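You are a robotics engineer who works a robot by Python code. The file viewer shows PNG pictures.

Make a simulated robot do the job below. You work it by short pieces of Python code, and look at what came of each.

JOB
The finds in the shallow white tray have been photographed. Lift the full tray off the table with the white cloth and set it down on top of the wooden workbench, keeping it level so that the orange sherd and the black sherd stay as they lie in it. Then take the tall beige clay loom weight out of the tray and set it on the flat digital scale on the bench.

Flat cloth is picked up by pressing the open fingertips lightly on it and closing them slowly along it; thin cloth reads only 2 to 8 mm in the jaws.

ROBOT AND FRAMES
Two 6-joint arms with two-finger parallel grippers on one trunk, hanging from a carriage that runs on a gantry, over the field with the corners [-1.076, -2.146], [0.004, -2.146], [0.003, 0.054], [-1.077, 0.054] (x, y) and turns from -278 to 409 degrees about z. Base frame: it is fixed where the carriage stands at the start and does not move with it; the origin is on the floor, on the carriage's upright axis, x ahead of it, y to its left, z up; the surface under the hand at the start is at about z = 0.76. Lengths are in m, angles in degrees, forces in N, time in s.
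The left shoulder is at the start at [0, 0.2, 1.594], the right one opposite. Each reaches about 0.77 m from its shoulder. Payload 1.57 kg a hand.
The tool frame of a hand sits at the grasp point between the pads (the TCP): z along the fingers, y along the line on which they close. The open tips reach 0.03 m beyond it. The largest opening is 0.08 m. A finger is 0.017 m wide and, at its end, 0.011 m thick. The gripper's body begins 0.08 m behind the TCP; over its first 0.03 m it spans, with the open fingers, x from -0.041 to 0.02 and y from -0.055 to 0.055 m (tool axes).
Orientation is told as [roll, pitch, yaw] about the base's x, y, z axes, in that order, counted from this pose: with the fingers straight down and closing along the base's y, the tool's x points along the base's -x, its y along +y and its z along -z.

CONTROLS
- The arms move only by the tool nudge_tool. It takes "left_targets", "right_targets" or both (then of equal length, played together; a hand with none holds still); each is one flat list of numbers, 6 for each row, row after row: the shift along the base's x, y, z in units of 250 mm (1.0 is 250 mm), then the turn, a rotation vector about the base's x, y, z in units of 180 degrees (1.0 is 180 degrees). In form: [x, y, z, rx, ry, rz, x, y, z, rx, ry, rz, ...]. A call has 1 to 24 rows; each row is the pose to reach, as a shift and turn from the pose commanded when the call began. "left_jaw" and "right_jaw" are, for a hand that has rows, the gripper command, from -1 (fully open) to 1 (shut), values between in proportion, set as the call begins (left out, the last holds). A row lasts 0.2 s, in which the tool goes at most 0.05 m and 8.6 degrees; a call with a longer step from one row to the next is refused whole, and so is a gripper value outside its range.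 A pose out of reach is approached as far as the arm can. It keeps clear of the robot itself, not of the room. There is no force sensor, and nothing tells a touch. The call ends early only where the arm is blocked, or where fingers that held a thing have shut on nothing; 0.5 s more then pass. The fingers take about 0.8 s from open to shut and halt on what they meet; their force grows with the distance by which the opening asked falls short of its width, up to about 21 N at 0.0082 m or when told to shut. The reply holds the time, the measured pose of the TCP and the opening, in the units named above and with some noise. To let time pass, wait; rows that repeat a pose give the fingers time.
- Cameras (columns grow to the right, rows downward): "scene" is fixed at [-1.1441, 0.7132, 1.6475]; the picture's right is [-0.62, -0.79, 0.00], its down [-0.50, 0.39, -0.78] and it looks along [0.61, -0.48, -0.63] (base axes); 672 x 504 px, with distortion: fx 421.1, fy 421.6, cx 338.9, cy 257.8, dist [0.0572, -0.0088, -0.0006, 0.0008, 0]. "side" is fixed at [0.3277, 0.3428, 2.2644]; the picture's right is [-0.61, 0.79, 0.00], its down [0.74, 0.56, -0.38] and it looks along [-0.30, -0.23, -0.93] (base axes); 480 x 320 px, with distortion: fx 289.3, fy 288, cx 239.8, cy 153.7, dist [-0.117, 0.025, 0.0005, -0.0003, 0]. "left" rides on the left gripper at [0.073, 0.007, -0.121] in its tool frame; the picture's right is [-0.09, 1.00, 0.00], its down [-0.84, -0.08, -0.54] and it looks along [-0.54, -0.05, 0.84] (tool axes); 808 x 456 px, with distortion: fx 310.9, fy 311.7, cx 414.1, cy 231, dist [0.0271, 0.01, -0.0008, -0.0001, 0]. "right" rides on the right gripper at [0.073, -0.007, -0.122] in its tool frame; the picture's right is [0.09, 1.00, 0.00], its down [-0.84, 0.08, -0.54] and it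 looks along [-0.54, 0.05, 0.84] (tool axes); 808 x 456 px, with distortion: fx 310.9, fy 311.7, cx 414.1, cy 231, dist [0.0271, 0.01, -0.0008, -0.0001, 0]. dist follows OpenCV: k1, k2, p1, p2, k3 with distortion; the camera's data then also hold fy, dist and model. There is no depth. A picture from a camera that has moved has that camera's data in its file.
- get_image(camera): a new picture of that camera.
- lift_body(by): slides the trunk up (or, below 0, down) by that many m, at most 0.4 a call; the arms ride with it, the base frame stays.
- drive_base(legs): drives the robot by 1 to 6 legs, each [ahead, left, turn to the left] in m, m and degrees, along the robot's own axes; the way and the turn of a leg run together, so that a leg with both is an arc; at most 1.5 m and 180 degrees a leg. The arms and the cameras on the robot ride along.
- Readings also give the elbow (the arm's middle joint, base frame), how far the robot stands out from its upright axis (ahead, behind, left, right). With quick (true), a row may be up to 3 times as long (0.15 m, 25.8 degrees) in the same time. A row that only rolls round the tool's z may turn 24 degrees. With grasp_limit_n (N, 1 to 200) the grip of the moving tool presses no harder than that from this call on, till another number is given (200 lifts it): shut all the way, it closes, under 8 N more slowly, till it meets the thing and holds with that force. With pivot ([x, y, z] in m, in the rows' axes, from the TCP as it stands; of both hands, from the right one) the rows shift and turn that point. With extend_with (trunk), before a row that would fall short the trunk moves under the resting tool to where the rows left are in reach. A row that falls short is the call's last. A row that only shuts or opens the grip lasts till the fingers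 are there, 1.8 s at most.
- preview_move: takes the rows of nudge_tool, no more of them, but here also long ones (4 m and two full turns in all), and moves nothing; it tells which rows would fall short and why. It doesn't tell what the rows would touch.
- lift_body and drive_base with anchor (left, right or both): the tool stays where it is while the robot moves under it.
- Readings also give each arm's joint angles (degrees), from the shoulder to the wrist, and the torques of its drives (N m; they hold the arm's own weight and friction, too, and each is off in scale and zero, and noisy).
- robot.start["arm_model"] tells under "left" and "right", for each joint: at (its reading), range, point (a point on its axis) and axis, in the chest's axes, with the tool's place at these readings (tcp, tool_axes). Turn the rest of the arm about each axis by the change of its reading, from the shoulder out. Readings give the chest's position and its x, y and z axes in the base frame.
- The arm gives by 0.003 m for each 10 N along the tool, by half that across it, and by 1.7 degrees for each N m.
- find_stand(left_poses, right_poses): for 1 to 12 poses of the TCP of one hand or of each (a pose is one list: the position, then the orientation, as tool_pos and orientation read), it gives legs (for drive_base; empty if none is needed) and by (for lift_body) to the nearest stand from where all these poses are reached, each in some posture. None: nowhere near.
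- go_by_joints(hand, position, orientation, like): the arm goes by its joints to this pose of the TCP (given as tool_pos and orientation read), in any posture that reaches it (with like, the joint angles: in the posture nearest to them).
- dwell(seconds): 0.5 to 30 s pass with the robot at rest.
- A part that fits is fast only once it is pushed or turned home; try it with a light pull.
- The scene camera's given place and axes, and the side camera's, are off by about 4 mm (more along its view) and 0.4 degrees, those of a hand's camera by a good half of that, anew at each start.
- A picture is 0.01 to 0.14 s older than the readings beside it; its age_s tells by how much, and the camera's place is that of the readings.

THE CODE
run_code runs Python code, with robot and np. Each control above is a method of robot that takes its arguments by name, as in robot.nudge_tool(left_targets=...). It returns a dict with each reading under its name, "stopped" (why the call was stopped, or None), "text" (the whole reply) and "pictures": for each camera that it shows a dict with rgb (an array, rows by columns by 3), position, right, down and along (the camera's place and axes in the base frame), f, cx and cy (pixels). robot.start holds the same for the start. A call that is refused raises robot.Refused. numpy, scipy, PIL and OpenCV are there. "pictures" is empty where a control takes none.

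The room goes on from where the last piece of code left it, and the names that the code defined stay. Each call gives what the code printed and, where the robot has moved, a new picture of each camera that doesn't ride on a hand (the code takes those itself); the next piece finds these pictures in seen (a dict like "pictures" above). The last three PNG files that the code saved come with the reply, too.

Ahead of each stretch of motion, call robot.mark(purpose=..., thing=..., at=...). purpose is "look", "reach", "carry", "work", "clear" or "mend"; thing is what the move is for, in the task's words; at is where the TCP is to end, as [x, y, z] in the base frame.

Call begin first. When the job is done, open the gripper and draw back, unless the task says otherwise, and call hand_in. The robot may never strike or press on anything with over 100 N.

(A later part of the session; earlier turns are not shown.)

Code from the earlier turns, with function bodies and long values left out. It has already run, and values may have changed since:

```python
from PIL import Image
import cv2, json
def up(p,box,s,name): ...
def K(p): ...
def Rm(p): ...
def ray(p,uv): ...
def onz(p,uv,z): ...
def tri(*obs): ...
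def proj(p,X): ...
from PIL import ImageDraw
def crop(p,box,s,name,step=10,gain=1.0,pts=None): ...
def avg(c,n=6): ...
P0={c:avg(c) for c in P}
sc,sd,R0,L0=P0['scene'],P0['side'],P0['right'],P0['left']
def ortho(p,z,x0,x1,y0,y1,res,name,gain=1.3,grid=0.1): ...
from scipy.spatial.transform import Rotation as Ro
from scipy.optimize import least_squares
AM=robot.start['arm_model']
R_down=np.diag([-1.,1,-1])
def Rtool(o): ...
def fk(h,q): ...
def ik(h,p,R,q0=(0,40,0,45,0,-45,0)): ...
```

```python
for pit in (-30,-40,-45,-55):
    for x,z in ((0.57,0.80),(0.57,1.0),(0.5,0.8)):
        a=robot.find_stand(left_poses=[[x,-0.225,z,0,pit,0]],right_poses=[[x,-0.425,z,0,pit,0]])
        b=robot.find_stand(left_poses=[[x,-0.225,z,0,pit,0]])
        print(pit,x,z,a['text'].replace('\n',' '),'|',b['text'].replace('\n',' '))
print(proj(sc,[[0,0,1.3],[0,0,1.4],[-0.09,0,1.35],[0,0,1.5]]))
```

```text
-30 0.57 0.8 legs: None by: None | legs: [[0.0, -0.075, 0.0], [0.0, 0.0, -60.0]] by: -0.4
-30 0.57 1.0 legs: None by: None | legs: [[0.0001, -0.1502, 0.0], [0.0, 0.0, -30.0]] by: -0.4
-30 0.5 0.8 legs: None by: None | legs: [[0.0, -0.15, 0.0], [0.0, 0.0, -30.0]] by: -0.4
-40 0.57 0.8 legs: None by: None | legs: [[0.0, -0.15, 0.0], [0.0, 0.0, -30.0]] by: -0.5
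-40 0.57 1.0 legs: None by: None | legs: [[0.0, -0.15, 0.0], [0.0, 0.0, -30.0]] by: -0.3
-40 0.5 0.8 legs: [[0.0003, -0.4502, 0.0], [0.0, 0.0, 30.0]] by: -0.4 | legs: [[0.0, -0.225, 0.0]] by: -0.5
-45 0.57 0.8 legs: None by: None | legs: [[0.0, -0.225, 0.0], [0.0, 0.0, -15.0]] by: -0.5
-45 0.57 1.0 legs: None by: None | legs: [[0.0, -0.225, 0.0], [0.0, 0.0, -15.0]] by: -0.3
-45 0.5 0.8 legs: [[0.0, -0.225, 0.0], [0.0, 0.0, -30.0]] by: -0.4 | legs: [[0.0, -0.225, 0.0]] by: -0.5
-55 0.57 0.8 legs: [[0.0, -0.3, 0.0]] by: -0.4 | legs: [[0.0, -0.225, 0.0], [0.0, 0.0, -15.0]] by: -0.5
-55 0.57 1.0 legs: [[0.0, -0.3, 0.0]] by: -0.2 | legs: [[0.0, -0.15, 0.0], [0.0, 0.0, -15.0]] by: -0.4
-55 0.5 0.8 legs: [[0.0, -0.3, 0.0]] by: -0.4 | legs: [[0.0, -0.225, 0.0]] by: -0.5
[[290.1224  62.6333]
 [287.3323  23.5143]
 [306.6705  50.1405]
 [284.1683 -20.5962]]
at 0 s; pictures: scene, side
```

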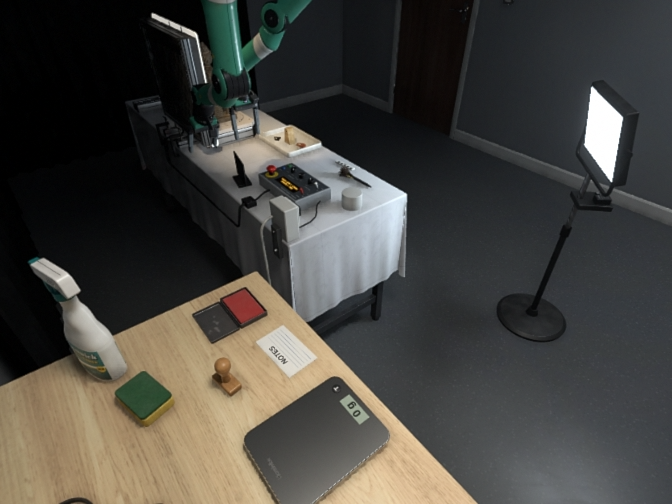

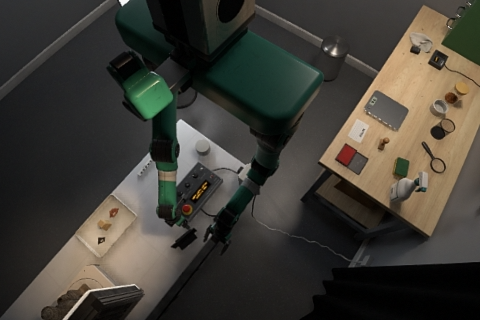

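```python
def state(): return robot.get_image(camera='side')
def show(r,keys=('stopped','t','left_tool_pos','left_orientation','left_width','left_joint angles','left_joint torques','right_tool_pos','right_orientation','right_width','right_joint angles','right_joint torques','robot x, y, heading','chest position')):
    for k in keys:
        if k in r: print(k,r[k])
def ease(n):
    t=np.arange(1,n+1)/n; return t*t*(3-2*t)
def rows(p0,o0,p1,o1,n,bump=(0,0,0),s=None):
    d=np.array(p1,float)-np.array(p0,float); rv=Ro.from_matrix(Rtool(o1)@Rtool(o0).T).as_rotvec()/np.pi
    out=[]
    for a in (ease(n) if s is None else s):
        out+=list((d*a+np.array(bump)*4*a*(1-a))/0.25)+list(rv*a)
    return [float(v) for v in out]
r=state(); print(r['text'])
S=robot.start
Lr=rows(S['left_tool_pos'],S['left_orientation'],[0.56,0.098,1.593-0.43],[0,-42,0],10)
Rr=rows(S['right_tool_pos'],S['right_orientation'],[0.56,-0.098,1.593-0.43],[0,-42,0],10)
print(robot.preview_move(left_targets=Lr,right_targets=Rr)['text'])
for a in ease(10):
    p=np.array(S['right_tool_pos'])*(1-a)+a*np.array([0.56,-0.098,1.593-0.43]); print(ik('right',p-[0,0,1.593],Rtool([0,-42*a,0])))
```

```text
taken
right hand would fall short: row 2, 3, 4, 5, 6, 7, 8, 9, 10 (row 2: joint 3 at its end (1 is at the shoulder); short by 0.02 m and 3.0 degrees; another posture of the arm reaches the last pose; with extend_with the robot looks for a place from which the rows are in reach)
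(array([-32.1,  35.2,  -0. ,  28.3,  -0.7, -62.5,  32.4]), 0.0)
(array([-30.7,  31.5,  -0. ,  38.9,  -2.4, -66.6,  31.5]), 0.0)
(array([-28.6,  28.8,   0. ,  48.1,  -4.6, -68.9,  30. ]), 0.0)
(array([-26.1,  27.3,   0. ,  55.2,  -6.9, -69.3,  27.7]), 0.0)
(array([-23.3,  26.8,  -0. ,  60.1,  -8.8, -67.7,  25.2]), 0.0)
(array([-20.5,  27.2,  -0. ,  62.8, -10.2, -64.7,  22.8]), 0.0)
(array([-17.9,  28.3,   0. ,  63.7, -11. , -60.8,  20.6]), 0.0)
(array([-15.8,  29.6,   0. ,  63.2, -11.5, -56.8,  19. ]), 0.0)
(array([-14.4,  30.7,  -0. ,  62.3, -11.7, -53.7,  18. ]), 0.0)
(array([-13.9,  31.2,  -0. ,  61.9, -11.7, -52.5,  17.6]), 0.0)
at 0 s; pictures: scene, side
```

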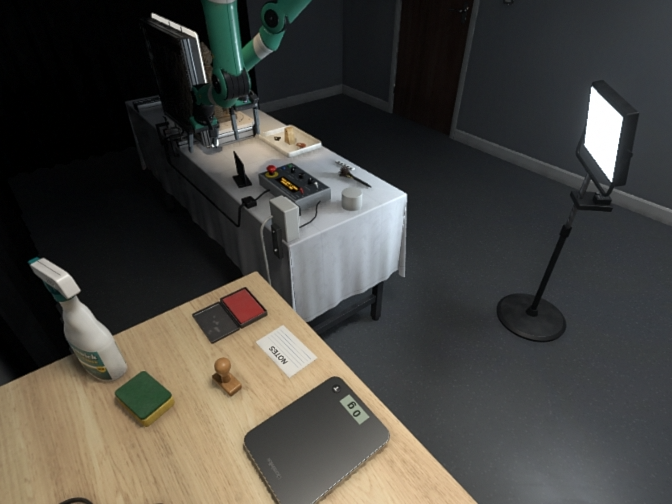

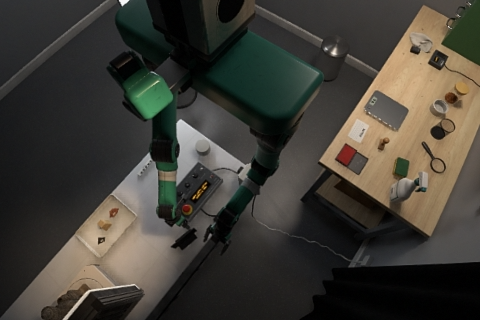

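```python
def jrows(h,st,p1,o1,n):
    C=np.array(st['chest position']);A=np.array(st['chest axes']).T
    q0=np.array(st[h+'_joint angles']);p0=np.array(st[h+'_tool_pos']);R0_=Rtool(st[h+'_orientation'])
    q1,e=ik(h,A.T@(np.array(p1)-C),A.T@Rtool(o1),q0)
    a0,b0=fk(h,q0);a1,b1=fk(h,q1);out=[]
    dp=(np.array(p1)-p0)-A@(a1-a0)
    dr=Ro.from_matrix(Rtool(o1)@R0_.T).as_rotvec()-A@Ro.from_matrix(b1@b0.T).as_rotvec()
    for s in ease(n):
        a,b=fk(h,q0+(q1-q0)*s)
        out+=list((A@(a-a0)+dp*s)/0.25)+list((A@Ro.from_matrix(b@b0.T).as_rotvec()+dr*s)/np.pi)
    M=np.vstack([np.zeros(6),np.reshape(out,(-1,6))]);D=np.diff(M,axis=0)
    print(h,'q1',q1,e,'max step',np.linalg.norm(D[:,:3],axis=1).max()*.25,np.linalg.norm(D[:,3:],axis=1).max()*180)
    return [float(v) for v in out]
Lr=jrows('left',S,[0.55,0.098,1.593-0.44],[0,-42,0],11)
Rr=jrows('right',S,[0.55,-0.098,1.593-0.44],[0,-42,0],11)
print(robot.preview_move(left_targets=Lr,right_targets=Rr)['text'])
Lr2=jrows('left',S,[0.575,0.098,1.593-0.47],[0,-42,0],11)
Rr2=jrows('right',S,[0.575,-0.098,1.593-0.47],[0,-42,0],11)
print(robot.preview_move(left_targets=Lr2,right_targets=Rr2)['text'])
```

```text
left q1 [-14.2  29.1  -0.   63.1 -12.1 -51.7  18.3] 0.0 max step 0.04087669156215369 1.8194375044437188
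right q1 [ -14.2   71.3    0.   -34.3 -113.   -10.3  124. ] 0.0 max step 0.05346906317460073 9.436240481644452
right hand would fall short: row 5, 6, 7, 8, 9, 10, 11 (row 5: joint 3 at its end (1 is at the shoulder); short by 0.044 m and 7.0 degrees; another posture of the arm reaches the last pose; with extend_with the robot looks for a place from which the rows are in reach)
left q1 [-13.4  39.    0.   37.1 -15.4 -35.9  22.6] 0.0 max step 0.04228421500084859 1.8400183355588933
right q1 [-13.4  58.9  -0.   -8.3 -44.1 -12.9  53.4] 0.0 max step 0.04185369327964819 6.052345949351529
every row is in reach
at 0 s; pictures: scene, side
```

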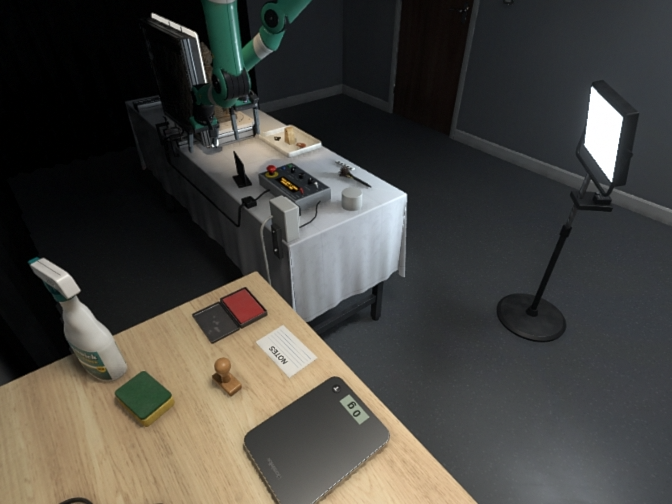

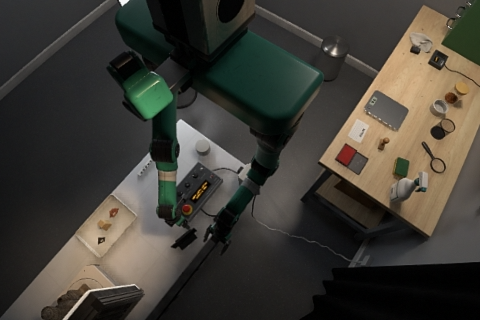

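```python
_ik=ik
def ik(h,p,R,q0=None):
    lo=np.array([a for a,b in AM[h]['range']])-[0,0,1,0,0,30,0];hi=np.array([b for a,b in AM[h]['range']])+[0,0,1,0,0,0,0];lo[3]=15
    q0=np.array((0,35,0,55,0,-45,0.)) if q0 is None else np.array(q0,float)
    q0[3]=max(q0[3],45)
    def f(q):
        a,b=fk(h,q);return np.r_[a-p,0.2*Ro.from_matrix(b@R.T).as_rotvec(),q[2]*1e-3]
    s=least_squares(f,q0,bounds=(lo,hi),xtol=1e-12,ftol=1e-12,gtol=1e-12);return s.x.round(2),round(float(np.linalg.norm(s.fun)),4)
Lr=jrows('left',S,[0.55,0.098,1.593-0.435],[0,-42,0],11)
Rr=jrows('right',S,[0.55,-0.098,1.593-0.435],[0,-42,0],11)
print(robot.preview_move(left_targets=Lr,right_targets=Rr)['text'])
robot.mark(purpose='reach',thing='shallow white tray',at=[0.57,-0.42,0.80])
r=robot.drive_base(legs=[[0,-0.322,0]]);show(r)
P1={c:avg(c) for c in ('left','right','scene','side')}
Image.fromarray(np.vstack([P1['left']['rgb'],P1['right']['rgb']])).save('h.png')
```

```text
left q1 [-14.25  28.97  -0.    64.47 -11.91 -52.92  17.94] 0.0 max step 0.041233266738798006 1.818977745412724
right q1 [-14.25  28.99  -0.    64.43 -11.91 -52.91  17.93] 0.0 max step 0.040716122774510685 5.792642453232713
every row is in reach
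stopped None
t 2.3
left_tool_pos [0.3205, -0.1281, 1.0005]
left_orientation [0.1, -28.7, 0.0]
left_width 0.08
left_joint angles [0.0, -7.4, 0.0, 82.9, 0.0, -46.8, 0.0]
left_joint torques [0.22, 4.31, -0.09, 3.8, 0.04, 0.51, -0.06]
right_tool_pos [0.3365, -0.3128, 1.0002]
right_orientation [0.0, 0.0, 0.0]
right_width 0.08
right_joint angles [-32.5, 41.1, 0.0, 13.9, 0.0, -55.0, 32.4]
right_joint torques [0.04, 11.39, -0.24, 3.01, -0.08, -0.09, 0.02]
robot x, y, heading [-0.001, -0.3268, -0.1]
chest position [-0.0003, -0.3272, 1.5939]
at 2 s; pictures: scene, side, h.png
```

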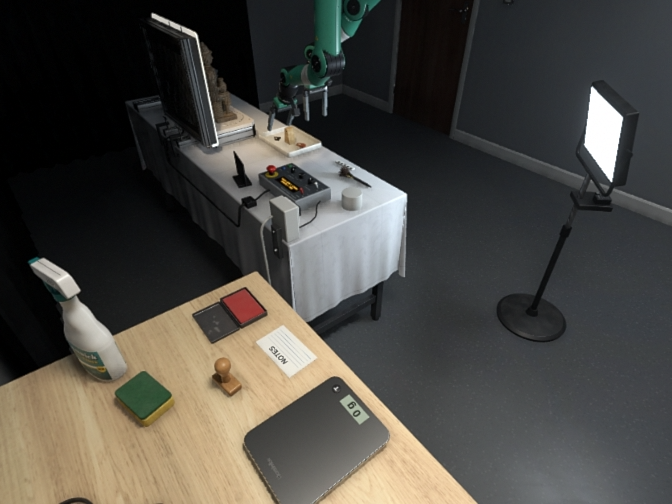

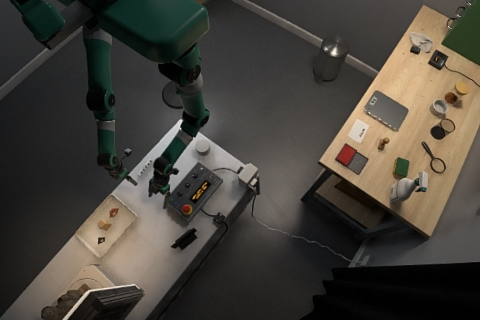

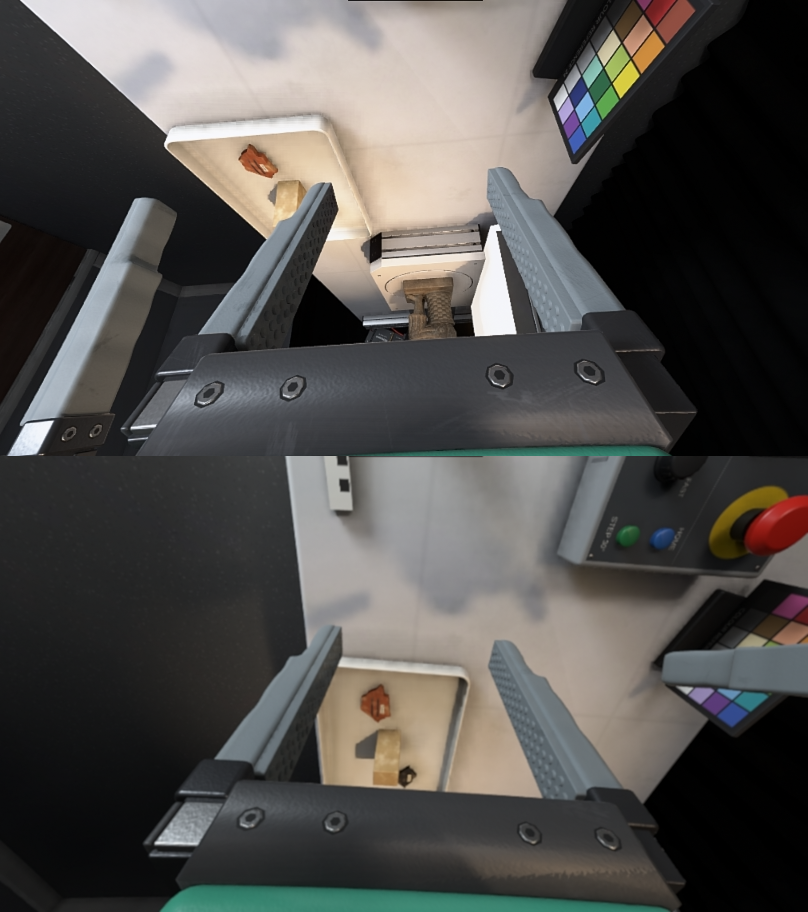

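```python
R1,L1=P1['right'],P1['left']
crop(R1,(305,190,485,340),7,'a.png',10)
crop(L1,(155,105,385,255),6,'b.png',10)
```

```text
at 2 s; pictures: a.png, b.png
```

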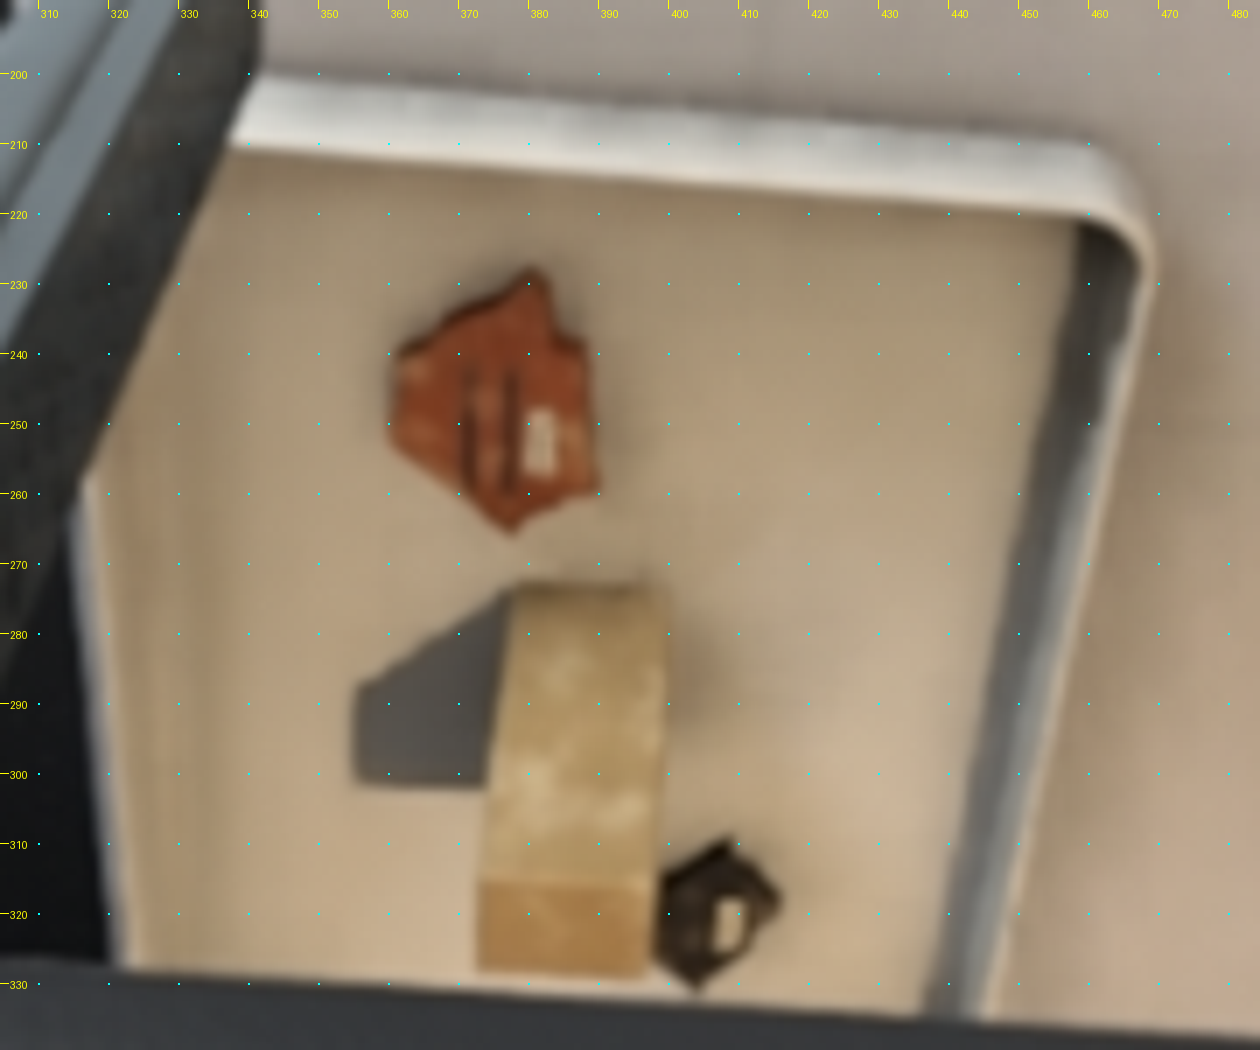

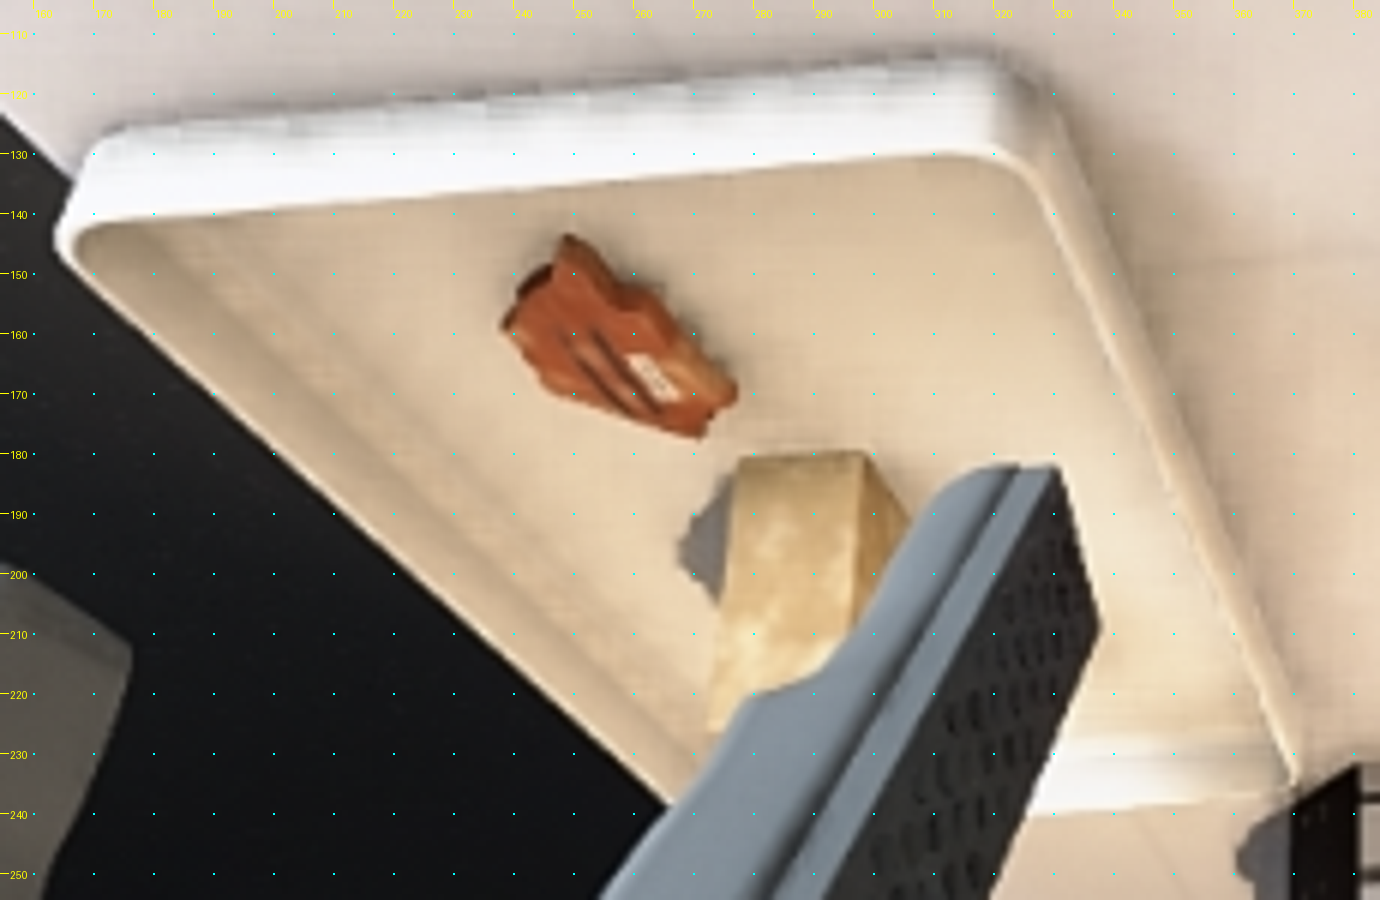

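```python
views={'R0':(R0,'right'),'R1':(R1,'right'),'L0':(L0,'left'),'L1':(L1,'left'),'sc':(sc,'scene'),'sd':(sd,'side')}
pts={
'lt1':{'R0':(134.5,301),'L0':(70,241),'R1':(397.7,316.2),'sd':(104,222.7),'sc':(287,128.7)},
'lt2':{'R0':(104.5,300.5),'L0':(45.3,242.7),'R1':(372.7,315.1),'L1':(272.3,226.3),'sd':(100,219.5)},
'lt3':{'R0':(142,316),'L0':(89.5,248.8),'R1':(397,329.3),'sd':(101,226.7),'sc':(284,127.5)},
'lt4':{'R0':(114,315.8),'L0':(65.5,251),'R1':(372.4,328.2)},
'lb1':{'R0':(171.5,259),'L0':(86,195.5),'L1':(298.3,179.6),'R1':(399.5,274),'sd':(111.5,223.7),'sc':(289.3,144.2)},
'lb2':{'R0':(146.5,257),'L0':(63.7,197),'L1':(277.3,180.7),'R1':(378,272.8)},
'lb3':{'R0':(181.3,282),'L0':(115.3,211.5),'sd':(105.7,230.3),'sc':(284,141.3)},
'lab':{'R0':(129.5,234.3),'L0':(24.3,184.3),'L1':(263.3,167.3),'R1':(381.6,252.7),'sd':(113.3,213),'sc':(299.2,143.8)},
'blab':{'R1':(408.6,321.7),'sd':(101.3,240),'sc':(275.8,137.8)},
'card1':{'sc':(283,324),'sd':(347,135)},'card2':{'sc':(316.5,357),'sd':(356.5,118.3)},'card3':{'sc':(289,377),'sd':(368.7,124.7)},'card4':{'sc':(255.3,341),'sd':(359.7,142.3)},
'disp':{'sc':(354,408.5),'sd':(372.7,100.3)},'btn':{'sc':(335.7,387.7),'sd':(368.5,107)}}
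# line observations: (view, uv, edge)
lines=[('R0',(40,185.6),'near_in'),('R0',(180,197.5),'near_in'),('R0',(40,230.5),'r_out'),('R0',(100,320),'r_out'),('R0',(140,343.8),'far_out'),('R0',(170,344.5),'far_out'),('R0',(207.5,220),'l_mid'),('R0',(224,270),'l_mid'),('R0',(60,176),'near_bot'),('R0',(180,186.5),'near_bot'),
('R1',(340,210.7),'near_in'),('R1',(450,219.7),'near_in'),('R1',(314.6,270),'r_out'),('R1',(319.6,320),'r_out'),('R1',(463.3,250),'l_mid'),('R1',(448.3,320),'l_mid'),('R1',(350,201),'near_bot'),('R1',(450,209),'near_bot'),
('L1',(180,140.7),'near_in'),('L1',(300,130.5),'near_in'),('L1',(180,162),'r_out'),('L1',(250,224.7),'r_out'),('L1',(340,239),'far_out'),('L1',(334,150),'l_mid'),('L1',(360,210),'l_mid'),('L1',(190,124),'near_bot'),('L1',(300,114.3),'near_bot'),
('L0',(20,150.8),'near_in'),('L0',(80,169.3),'l_mid'),('L0',(190,238.5),'l_mid'),('L0',(180,251.3),'far_out'),('L0',(20,223),'r_out'),('L0',(20,134.7),'near_bot')]
cams=['right','left','scene','side']
def adj(p,c):
    R=Rm(p);q=dict(p);q['position']=p['position']+R@c[:3];R2=R@Ro.from_rotvec(c[3:]).as_matrix()
    q['right'],q['down'],q['along']=R2.T;return q
def edge(T,e):
    cx,cy,yaw,L,W,zt,zb=T;t=0.003
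    ex=np.array([np.cos(yaw),np.sin(yaw),0]);ey=np.array([-np.sin(yaw),np.cos(yaw),0]);c=np.array([cx,cy,zt]);dn=np.array([0,0,zb-zt])
    return {'near_in':(c-ex*(L/2-t),ey),'far_out':(c+ex*L/2,ey),'r_out':(c-ey*W/2,ex),'l_out':(c+ey*W/2,ex),'l_mid':(c+ey*(W/2-t/2),ex),'r_mid':(c-ey*(W/2-t/2),ex),'near_bot':(c-ex*L/2+dn,ey),'l_bot':(c+ey*W/2+dn,ex)}[e]
def solve():
    names=list(pts)
    def unpack(x): return {c:x[6*i:6*i+6] for i,c in enumerate(cams)},x[24:31],x[31:].reshape(-1,3)
    def f(x):
        C,T,X=unpack(x);V={k:adj(p,C[c]) for k,(p,c) in views.items()};o=[]
        for n,Xi in zip(names,X):
            for v,uv in pts[n].items(): o+=list((proj(V[v],Xi)[0]-uv)/0.6)
        for v,uv,e in lines:
            a,d=edge(T,e);oo,r=ray(V[v],uv);nn=np.cross(a-oo,d);o.append(r@nn/np.linalg.norm(nn)*330/0.6)
        for c in cams:
            s=(0.0023,0.004) if c in('left','right') else (0.005,0.007)
            o+=list(C[c][:3]/s[0])+list(C[c][3:]/s[1])
        return np.array(o)
    x0=np.r_[np.zeros(24),0.585,-0.32,0,0.28,0.2,0.785,0.76,np.concatenate([tri(*[(views[v][0],uv) for v,uv in pts[n].items()])[0] for n in names])]
    s=least_squares(f,x0,loss='soft_l1',x_scale=0.01);C,T,X=unpack(s.x)
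    sig=np.sqrt(np.diag(np.linalg.inv(s.jac.T@s.jac)))
    print('rms',np.sqrt(np.mean(s.fun**2)),'max',abs(s.fun).max());print(C);print('T',T,'\nsig',sig[24:31])
    for n,Xi in zip(names,X):print(n,Xi)
    return C,T,dict(zip(names,X))
C,T,X=solve()
```

```text
rms 0.38067401850995114 max 1.1849974217525983
{'right': array([-0.0015, -0.0005, -0.0011,  0.0021, -0.0023,  0.0012]), 'left': array([ 0.0015, -0.0003,  0.0009,  0.0006,  0.0031, -0.0003]), 'scene': array([ 0.0007, -0.0003,  0.0006,  0.0006, -0.0009, -0.0019]), 'side': array([ 0.0008,  0.0014, -0.0008, -0.0045,  0.0021,  0.0026])}
T [ 0.5935 -0.3321  0.0003  0.2804  0.2023  0.7834  0.7605] 
sig [0.0026 0.0024 0.0036 0.0018 0.0008 0.0022 0.0025]
lt1 [ 0.579  -0.3133  0.8353]
lt2 [ 0.5789 -0.3461  0.8361]
lt3 [ 0.6047 -0.3127  0.8358]
lt4 [ 0.6046 -0.3456  0.8366]
lb1 [ 0.5694 -0.3142  0.7623]
lb2 [ 0.5689 -0.3467  0.7623]
lb3 [ 0.6146 -0.3141  0.762 ]
lab [ 0.5228 -0.3422  0.7742]
blab [ 0.6624 -0.293   0.7701]
card1 [-0.5358  0.4027  0.9041]
card2 [-0.66    0.3954  0.9023]
card3 [-0.6664  0.4698  0.9026]
card4 [-0.5405  0.4785  0.9039]
disp [-0.811   0.4151  0.9175]
btn [-0.7547  0.4156  0.9188]
at 2 s; pictures: none, as the robot has not moved
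```

```python
robot.mark(purpose='reach',thing='shallow white tray',at=[0.579,-0.4315,0.795])
Lr=jrows('left',r,[0.565,-0.2325,1.5935-0.432],[0,-42,0],11)
Rr=jrows('right',r,[0.565,-0.4315,1.5935-0.432],[0,-42,0],11)
pv=robot.preview_move(left_targets=Lr,right_targets=Rr)['text'];print(pv)
if 'every row is in reach' in pv:
    r=robot.nudge_tool(left_targets=Lr,right_targets=Rr,left_jaw=0.1,right_jaw=0.1);show(r)
    if r['stopped'] is None and abs(r['left_tool_pos'][2]-r['right_tool_pos'][2])<0.005:
        r=robot.lift_body(by=0.828-r['left_tool_pos'][2]);show(r)
P2={c:avg(c) for c in ('left','right','scene','side')}
Image.fromarray(np.vstack([P2['left']['rgb'],P2['right']['rgb']])).save('h.png')
```

```text
left q1 [-14.19  32.77  -0.    58.4  -12.23 -50.7   18.47] 0.0 max step 0.04314153652348723 1.8198450526056882
right q1 [-12.93  32.19   0.    59.46 -11.12 -50.91  16.74] 0.0 max step 0.042695774091128055 5.798955450919279
every row is in reach
stopped None
t 5.0
left_tool_pos [0.5667, -0.2324, 1.1607]
left_orientation [0.0, -41.7, 0.1]
left_width 0.0359
left_joint angles [-13.9, 33.2, 0.0, 57.6, -11.9, -50.6, 18.1]
left_joint torques [0.07, 13.21, -0.1, 3.99, -0.14, 0.75, -0.04]
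right_tool_pos [0.5661, -0.4333, 1.1599]
right_orientation [0.0, -41.9, -0.1]
right_width 0.036
right_joint angles [-13.0, 32.3, 0.0, 59.3, -11.4, -51.0, 17.0]
right_joint torques [0.27, 11.93, -0.26, 4.75, -0.22, 0.54, 0.0]
robot x, y, heading [0.0018, -0.3276, -0.3]
chest position [-0.0005, -0.3284, 1.5942]
stopped None
t 9.2
left_tool_pos [0.5653, -0.2324, 0.8289]
left_orientation [0.0, -41.8, 0.1]
left_width 0.0359
left_joint angles [-13.9, 33.0, 0.0, 58.3, -11.8, -51.0, 17.9]
left_joint torques [-0.11, 13.13, -0.03, 4.37, -0.23, 0.7, 0.01]
right_tool_pos [0.5656, -0.4336, 0.829]
right_orientation [0.0, -41.9, -0.1]
right_width 0.036
right_joint angles [-13.0, 32.1, 0.0, 59.7, -11.3, -51.2, 16.9]
right_joint torques [0.4, 12.16, -0.2, 4.73, -0.14, 0.58, -0.05]
robot x, y, heading [0.0018, -0.3276, -0.3]
chest position [-0.0004, -0.3289, 1.2594]
at 9 s; pictures: scene, side, h.png
```

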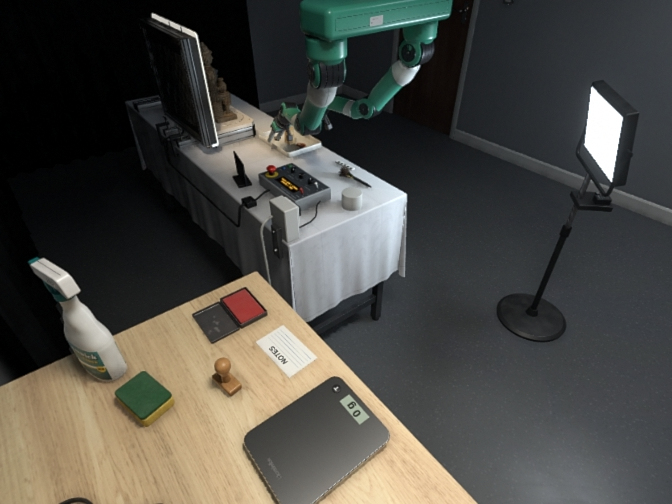

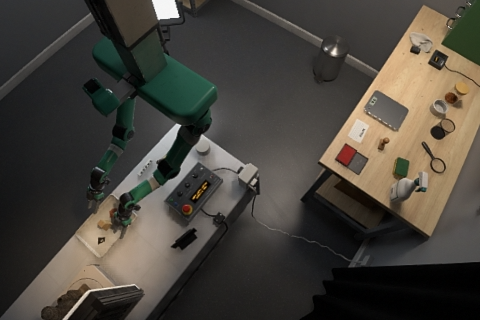

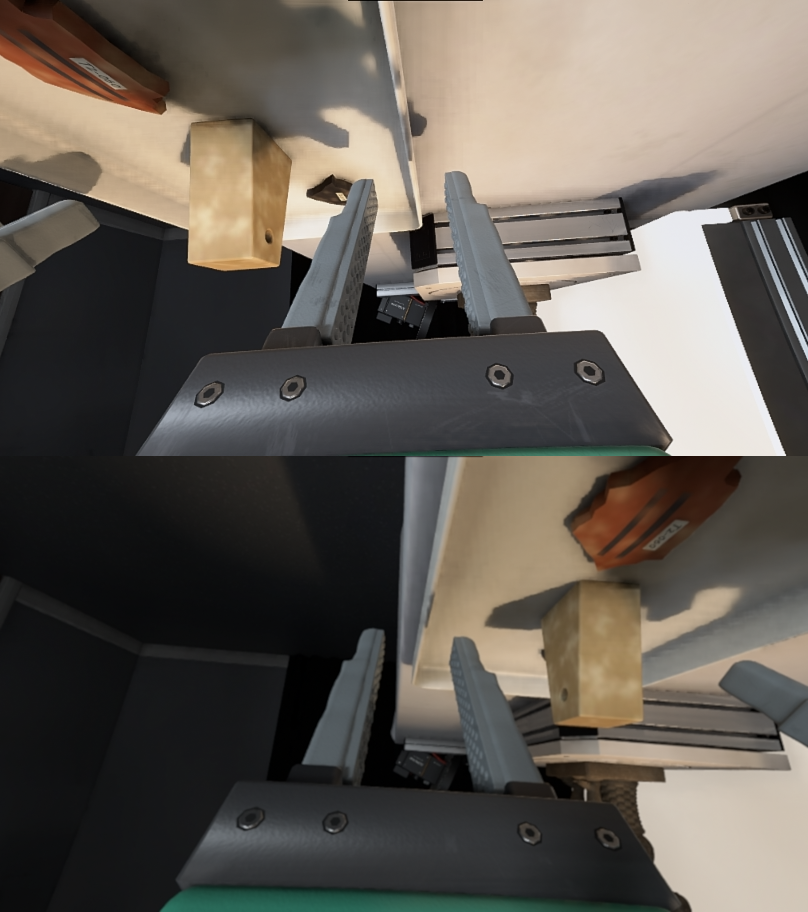

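```python
R2,L2=P2['right'],P2['left']
def model_pts(p,c,T,X):
    q=adj(p,C[c]);o=[]
    for e in('l_mid','r_mid'):
        a,d=edge(T,e);o+=[a+d*s for s in np.linspace(-.08,.12,11)]
    o+=[X[k] for k in X if k[0]=='l' or k=='blab']
    return proj(q,o)
crop(L2,(170,0,490,290),4,'a.png',20,pts=model_pts(L2,'left',T,X))
crop(R2,(350,0,700,290),4,'b.png',20,pts=model_pts(R2,'right',T,X))
```

```text
at 9 s; pictures: a.png, b.png
```

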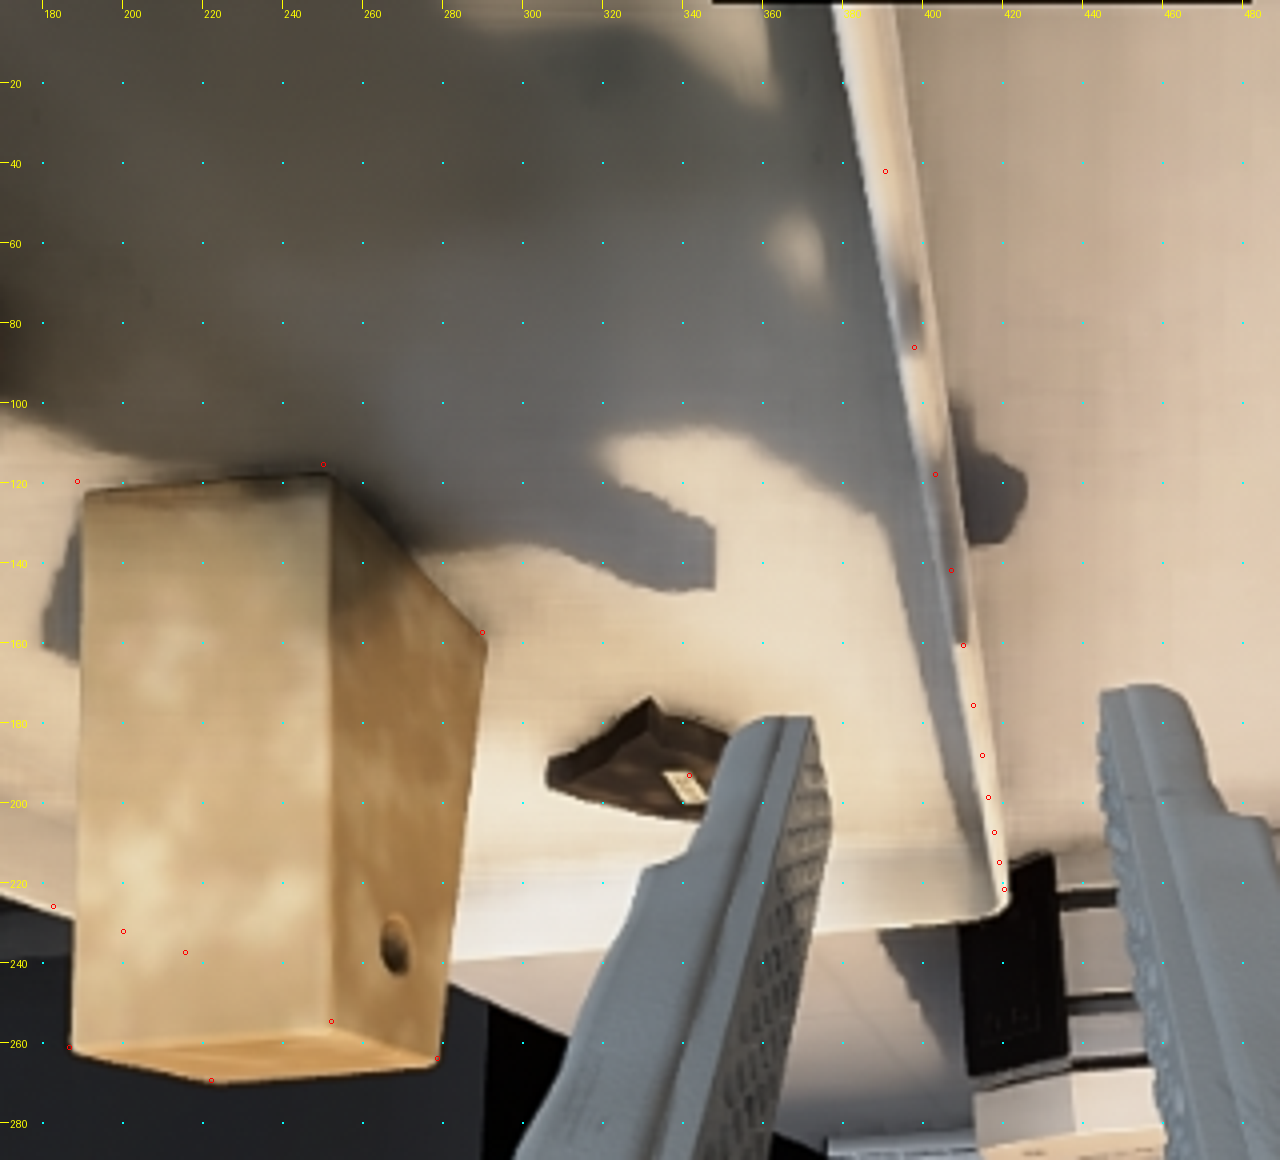

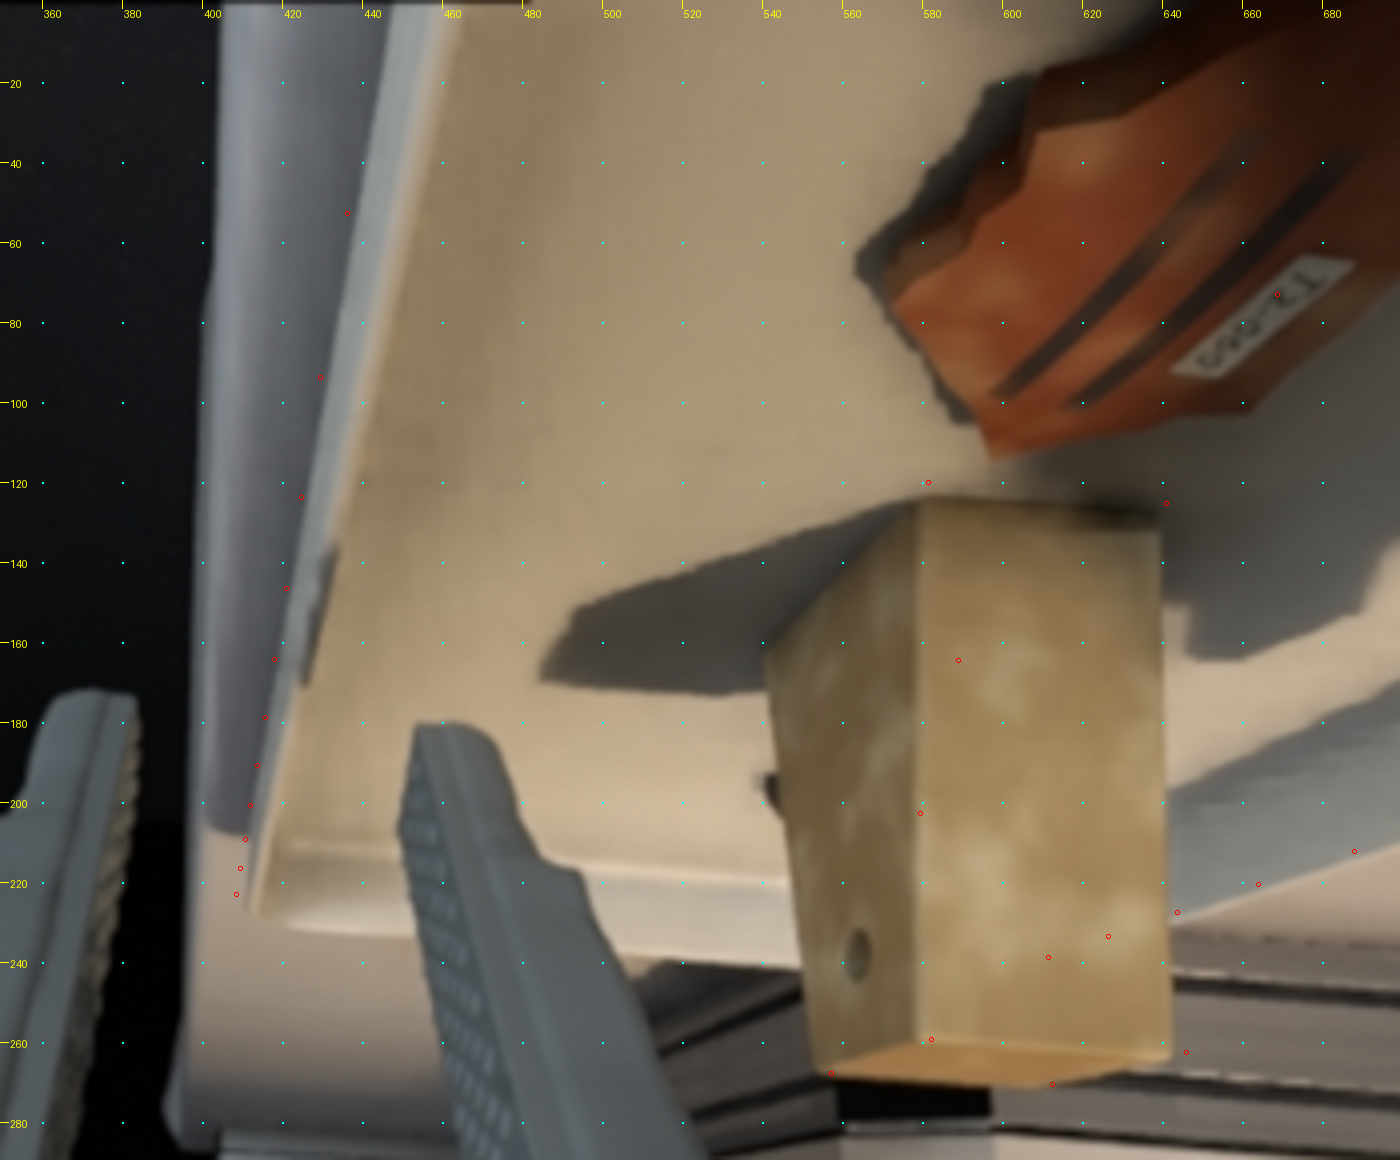

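```python
views['R2']=(R2,'right');views['L2']=(L2,'left')
for n,d in {'lt1':{'L2':(252.3,257.3),'R2':(642.3,263.7)},'lt2':{'L2':(187.3,262),'R2':(578.7,259.7)},'lt3':{'L2':(279,265.5),'R2':(610,271.5)},'lt4':{'L2':(223,270.3),'R2':(553.3,267.7)},
 'lb1':{'L2':(251.7,117.5),'R2':(639.3,128.5)},'lb2':{'L2':(190.3,122.5),'R2':(579,123.3)},'lb3':{'L2':(291.3,160)},'lab':{'R2':(664.5,79)}}.items(): pts[n].update(d)
lines+=[('L2',(382.5,20),'l_mid'),('L2',(397.7,100),'l_mid'),('L2',(416.3,200),'l_mid'),('L2',(300,238.3),'far_out'),('L2',(390,231),'far_out'),('L2',(180,226.5),'r_out'),
('R2',(457.5,20),'r_mid'),('R2',(440,100),'r_mid'),('R2',(418.5,200),'r_mid'),('R2',(440,232.3),'far_out'),('R2',(540,240.7),'far_out'),('R2',(680,217.5),'l_mid')]
MOUNT={'left':(np.array([0.073,0.007,-0.121]),),'right':(np.array([0.073,-0.007,-0.122]),)}
C,T,X=solve()
for h,p,uvs in(('left',L2,[(372.5,178.5),(444.5,172)]),('right',R2,[(383.5,173),(453.5,180)])):
    Rt=Rtool(r[h+'_orientation']);tp=np.array(r[h+'_tool_pos'])
    for q in (p,adj(p,C[h])):
        o_=[]
        for uv in uvs:
            o,d=ray(q,uv);o=Rt.T@(o-tp);d=Rt.T@d;o_.append(o+d*(0.03-o[2])/d[2])
        print(h,o_,Rt.T@(q['position']-tp))
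for uv in [(382.5,20),(397.7,100),(416.3,200)]:print(onz(adj(L2,C['left']),uv,T[5]))
for uv in [(457.5,20),(440,100),(418.5,200)]:print(onz(adj(R2,C['right']),uv,T[5]))
print('outer bottom',[onz(adj(L2,C['left']),uv,T[6]+.003) for uv in[(395.5,20),(406.5,100)]],[onz(adj(R2,C['right']),uv,T[6]+.003) for uv in[(444,20),(430,100)]])
```

```text
rms 0.5813017385234801 max 3.4712047764747442
{'right': array([-0.0029,  0.0007, -0.0032,  0.0004,  0.0019,  0.0002]), 'left': array([ 0.0027,  0.0003,  0.0004, -0.0028,  0.0034, -0.0005]), 'scene': array([ 0.0007, -0.0004,  0.0005,  0.0015, -0.0016, -0.0018]), 'side': array([ 0.0005,  0.0016, -0.0012, -0.0052,  0.0016,  0.0026])}
T [ 0.5934 -0.33    0.0035  0.2798  0.1992  0.7866  0.7637] 
sig [0.0016 0.0031 0.0024 0.0014 0.0007 0.001  0.0014]
lt1 [ 0.5806 -0.3131  0.8373]
lt2 [ 0.5809 -0.3462  0.8375]
lt3 [ 0.6063 -0.3122  0.8377]
lt4 [ 0.6074 -0.3461  0.8378]
lb1 [ 0.5708 -0.3132  0.7639]
lb2 [ 0.5711 -0.3464  0.7635]
lb3 [ 0.6153 -0.3122  0.765 ]
lab [ 0.5243 -0.3417  0.7756]
blab [ 0.6636 -0.2921  0.7723]
card1 [-0.5341  0.4026  0.904 ]
card2 [-0.6584  0.3952  0.902 ]
card3 [-0.6648  0.4696  0.9023]
card4 [-0.5388  0.4784  0.9038]
disp [-0.8096  0.4148  0.9169]
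btn [-0.7532  0.4154  0.9184]
left [array([ 0.0099, -0.0216,  0.03  ]), array([0.01  , 0.0159, 0.03  ])] [ 0.0725  0.0067 -0.1214]
left [array([ 0.0087, -0.0185,  0.03  ]), array([0.0089, 0.0191, 0.03  ])] [ 0.0718  0.0094 -0.1213]
right [array([ 0.0109, -0.0147,  0.03  ]), array([0.0104, 0.0221, 0.03  ])] [ 0.0746 -0.0045 -0.1221]
right [array([ 0.0106, -0.0176,  0.03  ]), array([0.0101, 0.02  , 0.03  ])] [ 0.0755 -0.0076 -0.1252]
[ 0.5036 -0.2324  0.7866]
[ 0.5385 -0.2321  0.7866]
[ 0.6516 -0.2315  0.7866]
[ 0.4984 -0.4284  0.7866]
[ 0.5333 -0.4283  0.7866]
[ 0.6462 -0.4277  0.7866]
outer bottom [array([ 0.5213, -0.2298,  0.7667]), array([ 0.5644, -0.2298,  0.7667])] [array([ 0.516 , -0.4303,  0.7667]), array([ 0.5592, -0.4303,  0.7667])]
at 9 s; pictures: none, as the robot has not moved
```

```python
for h in('left','right'):
    ps=np.array([robot.get_image(camera=h)['pictures'][h]['position'] for _ in range(12)])
    Rt=Rtool(r[h+'_orientation'])
    print(h,ps.mean(0),ps.std(0),P2[h]['position'],'tcp',ps.mean(0)-Rt@MOUNT[h][0],r[h+'_tool_pos'])
    for s_,p_ in((S,P0),): print(Rtool(s_[h+'_orientation']).T@(p_[h]['position']-s_[h+'_tool_pos']))
print(robot.get_image(camera='left').keys())
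```

```text
left [ 0.4303 -0.2259  0.8711] [0. 0. 0.] [ 0.4303 -0.2259  0.8711] tcp [ 0.5654 -0.2327  0.8296] [0.5653, -0.2324, 0.8289]
[ 0.0721  0.0052 -0.121 ]
right [ 0.4285 -0.4379  0.8701] [0. 0. 0.] [ 0.4285 -0.4379  0.8701] tcp [ 0.5643 -0.4311  0.828 ] [0.5656, -0.4336, 0.829]
[ 0.0727 -0.0066 -0.1202]
dict_keys(['stopped', 'text', 'taken', 'pictures'])
at 9 s; pictures: none, as the robot has not moved
```

```python
def lin(d,n,rv=(0,0,0),s=None):
    return [float(v) for a in (ease(n) if s is None else s) for v in list(np.array(d)*a/0.25)+list(np.array(rv)*a/180)]
robot.mark(purpose='reach',thing='shallow white tray',at=[0.579,-0.4295,0.7955])
Lr=lin([0.0135,-0.0003,-0.0335],5);Rr=lin([0.0135,0.003,-0.0332],5)
pv=robot.preview_move(left_targets=Lr,right_targets=Rr)['text'];print(pv)
if 'every row is in reach' in pv:
    r=robot.nudge_tool(left_targets=Lr,right_targets=Rr);show(r)
P3={c:avg(c,2) for c in ('left','right')}
Image.fromarray(np.vstack([P3['left']['rgb'],P3['right']['rgb']])).save('h.png')
crop(P3['left'],(300,80,520,260),4,'a.png',20);crop(P3['right'],(300,80,520,260),4,'b.png',20)
```

```text
every row is in reach
stopped None
t 10.8
left_tool_pos [0.5787, -0.2321, 0.795]
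left_orientation [0.0, -41.7, 0.1]
left_width 0.0359
left_joint angles [-13.6, 40.1, 0.0, 36.3, -15.1, -36.5, 22.5]
left_joint torques [0.06, 13.87, -0.06, 4.08, -0.25, 0.72, 0.03]
right_tool_pos [0.5785, -0.4282, 0.7935]
right_orientation [0.0, -41.9, -0.1]
right_width 0.036
right_joint angles [-13.1, 39.5, 0.0, 37.2, -15.1, -36.5, 22.1]
right_joint torques [0.28, 12.19, -0.22, 4.6, -0.16, 0.51, -0.06]
robot x, y, heading [0.0018, -0.3276, -0.3]
chest position [-0.0005, -0.3288, 1.2599]
at 11 s; pictures: scene, side, h.png, a.png, b.png
```

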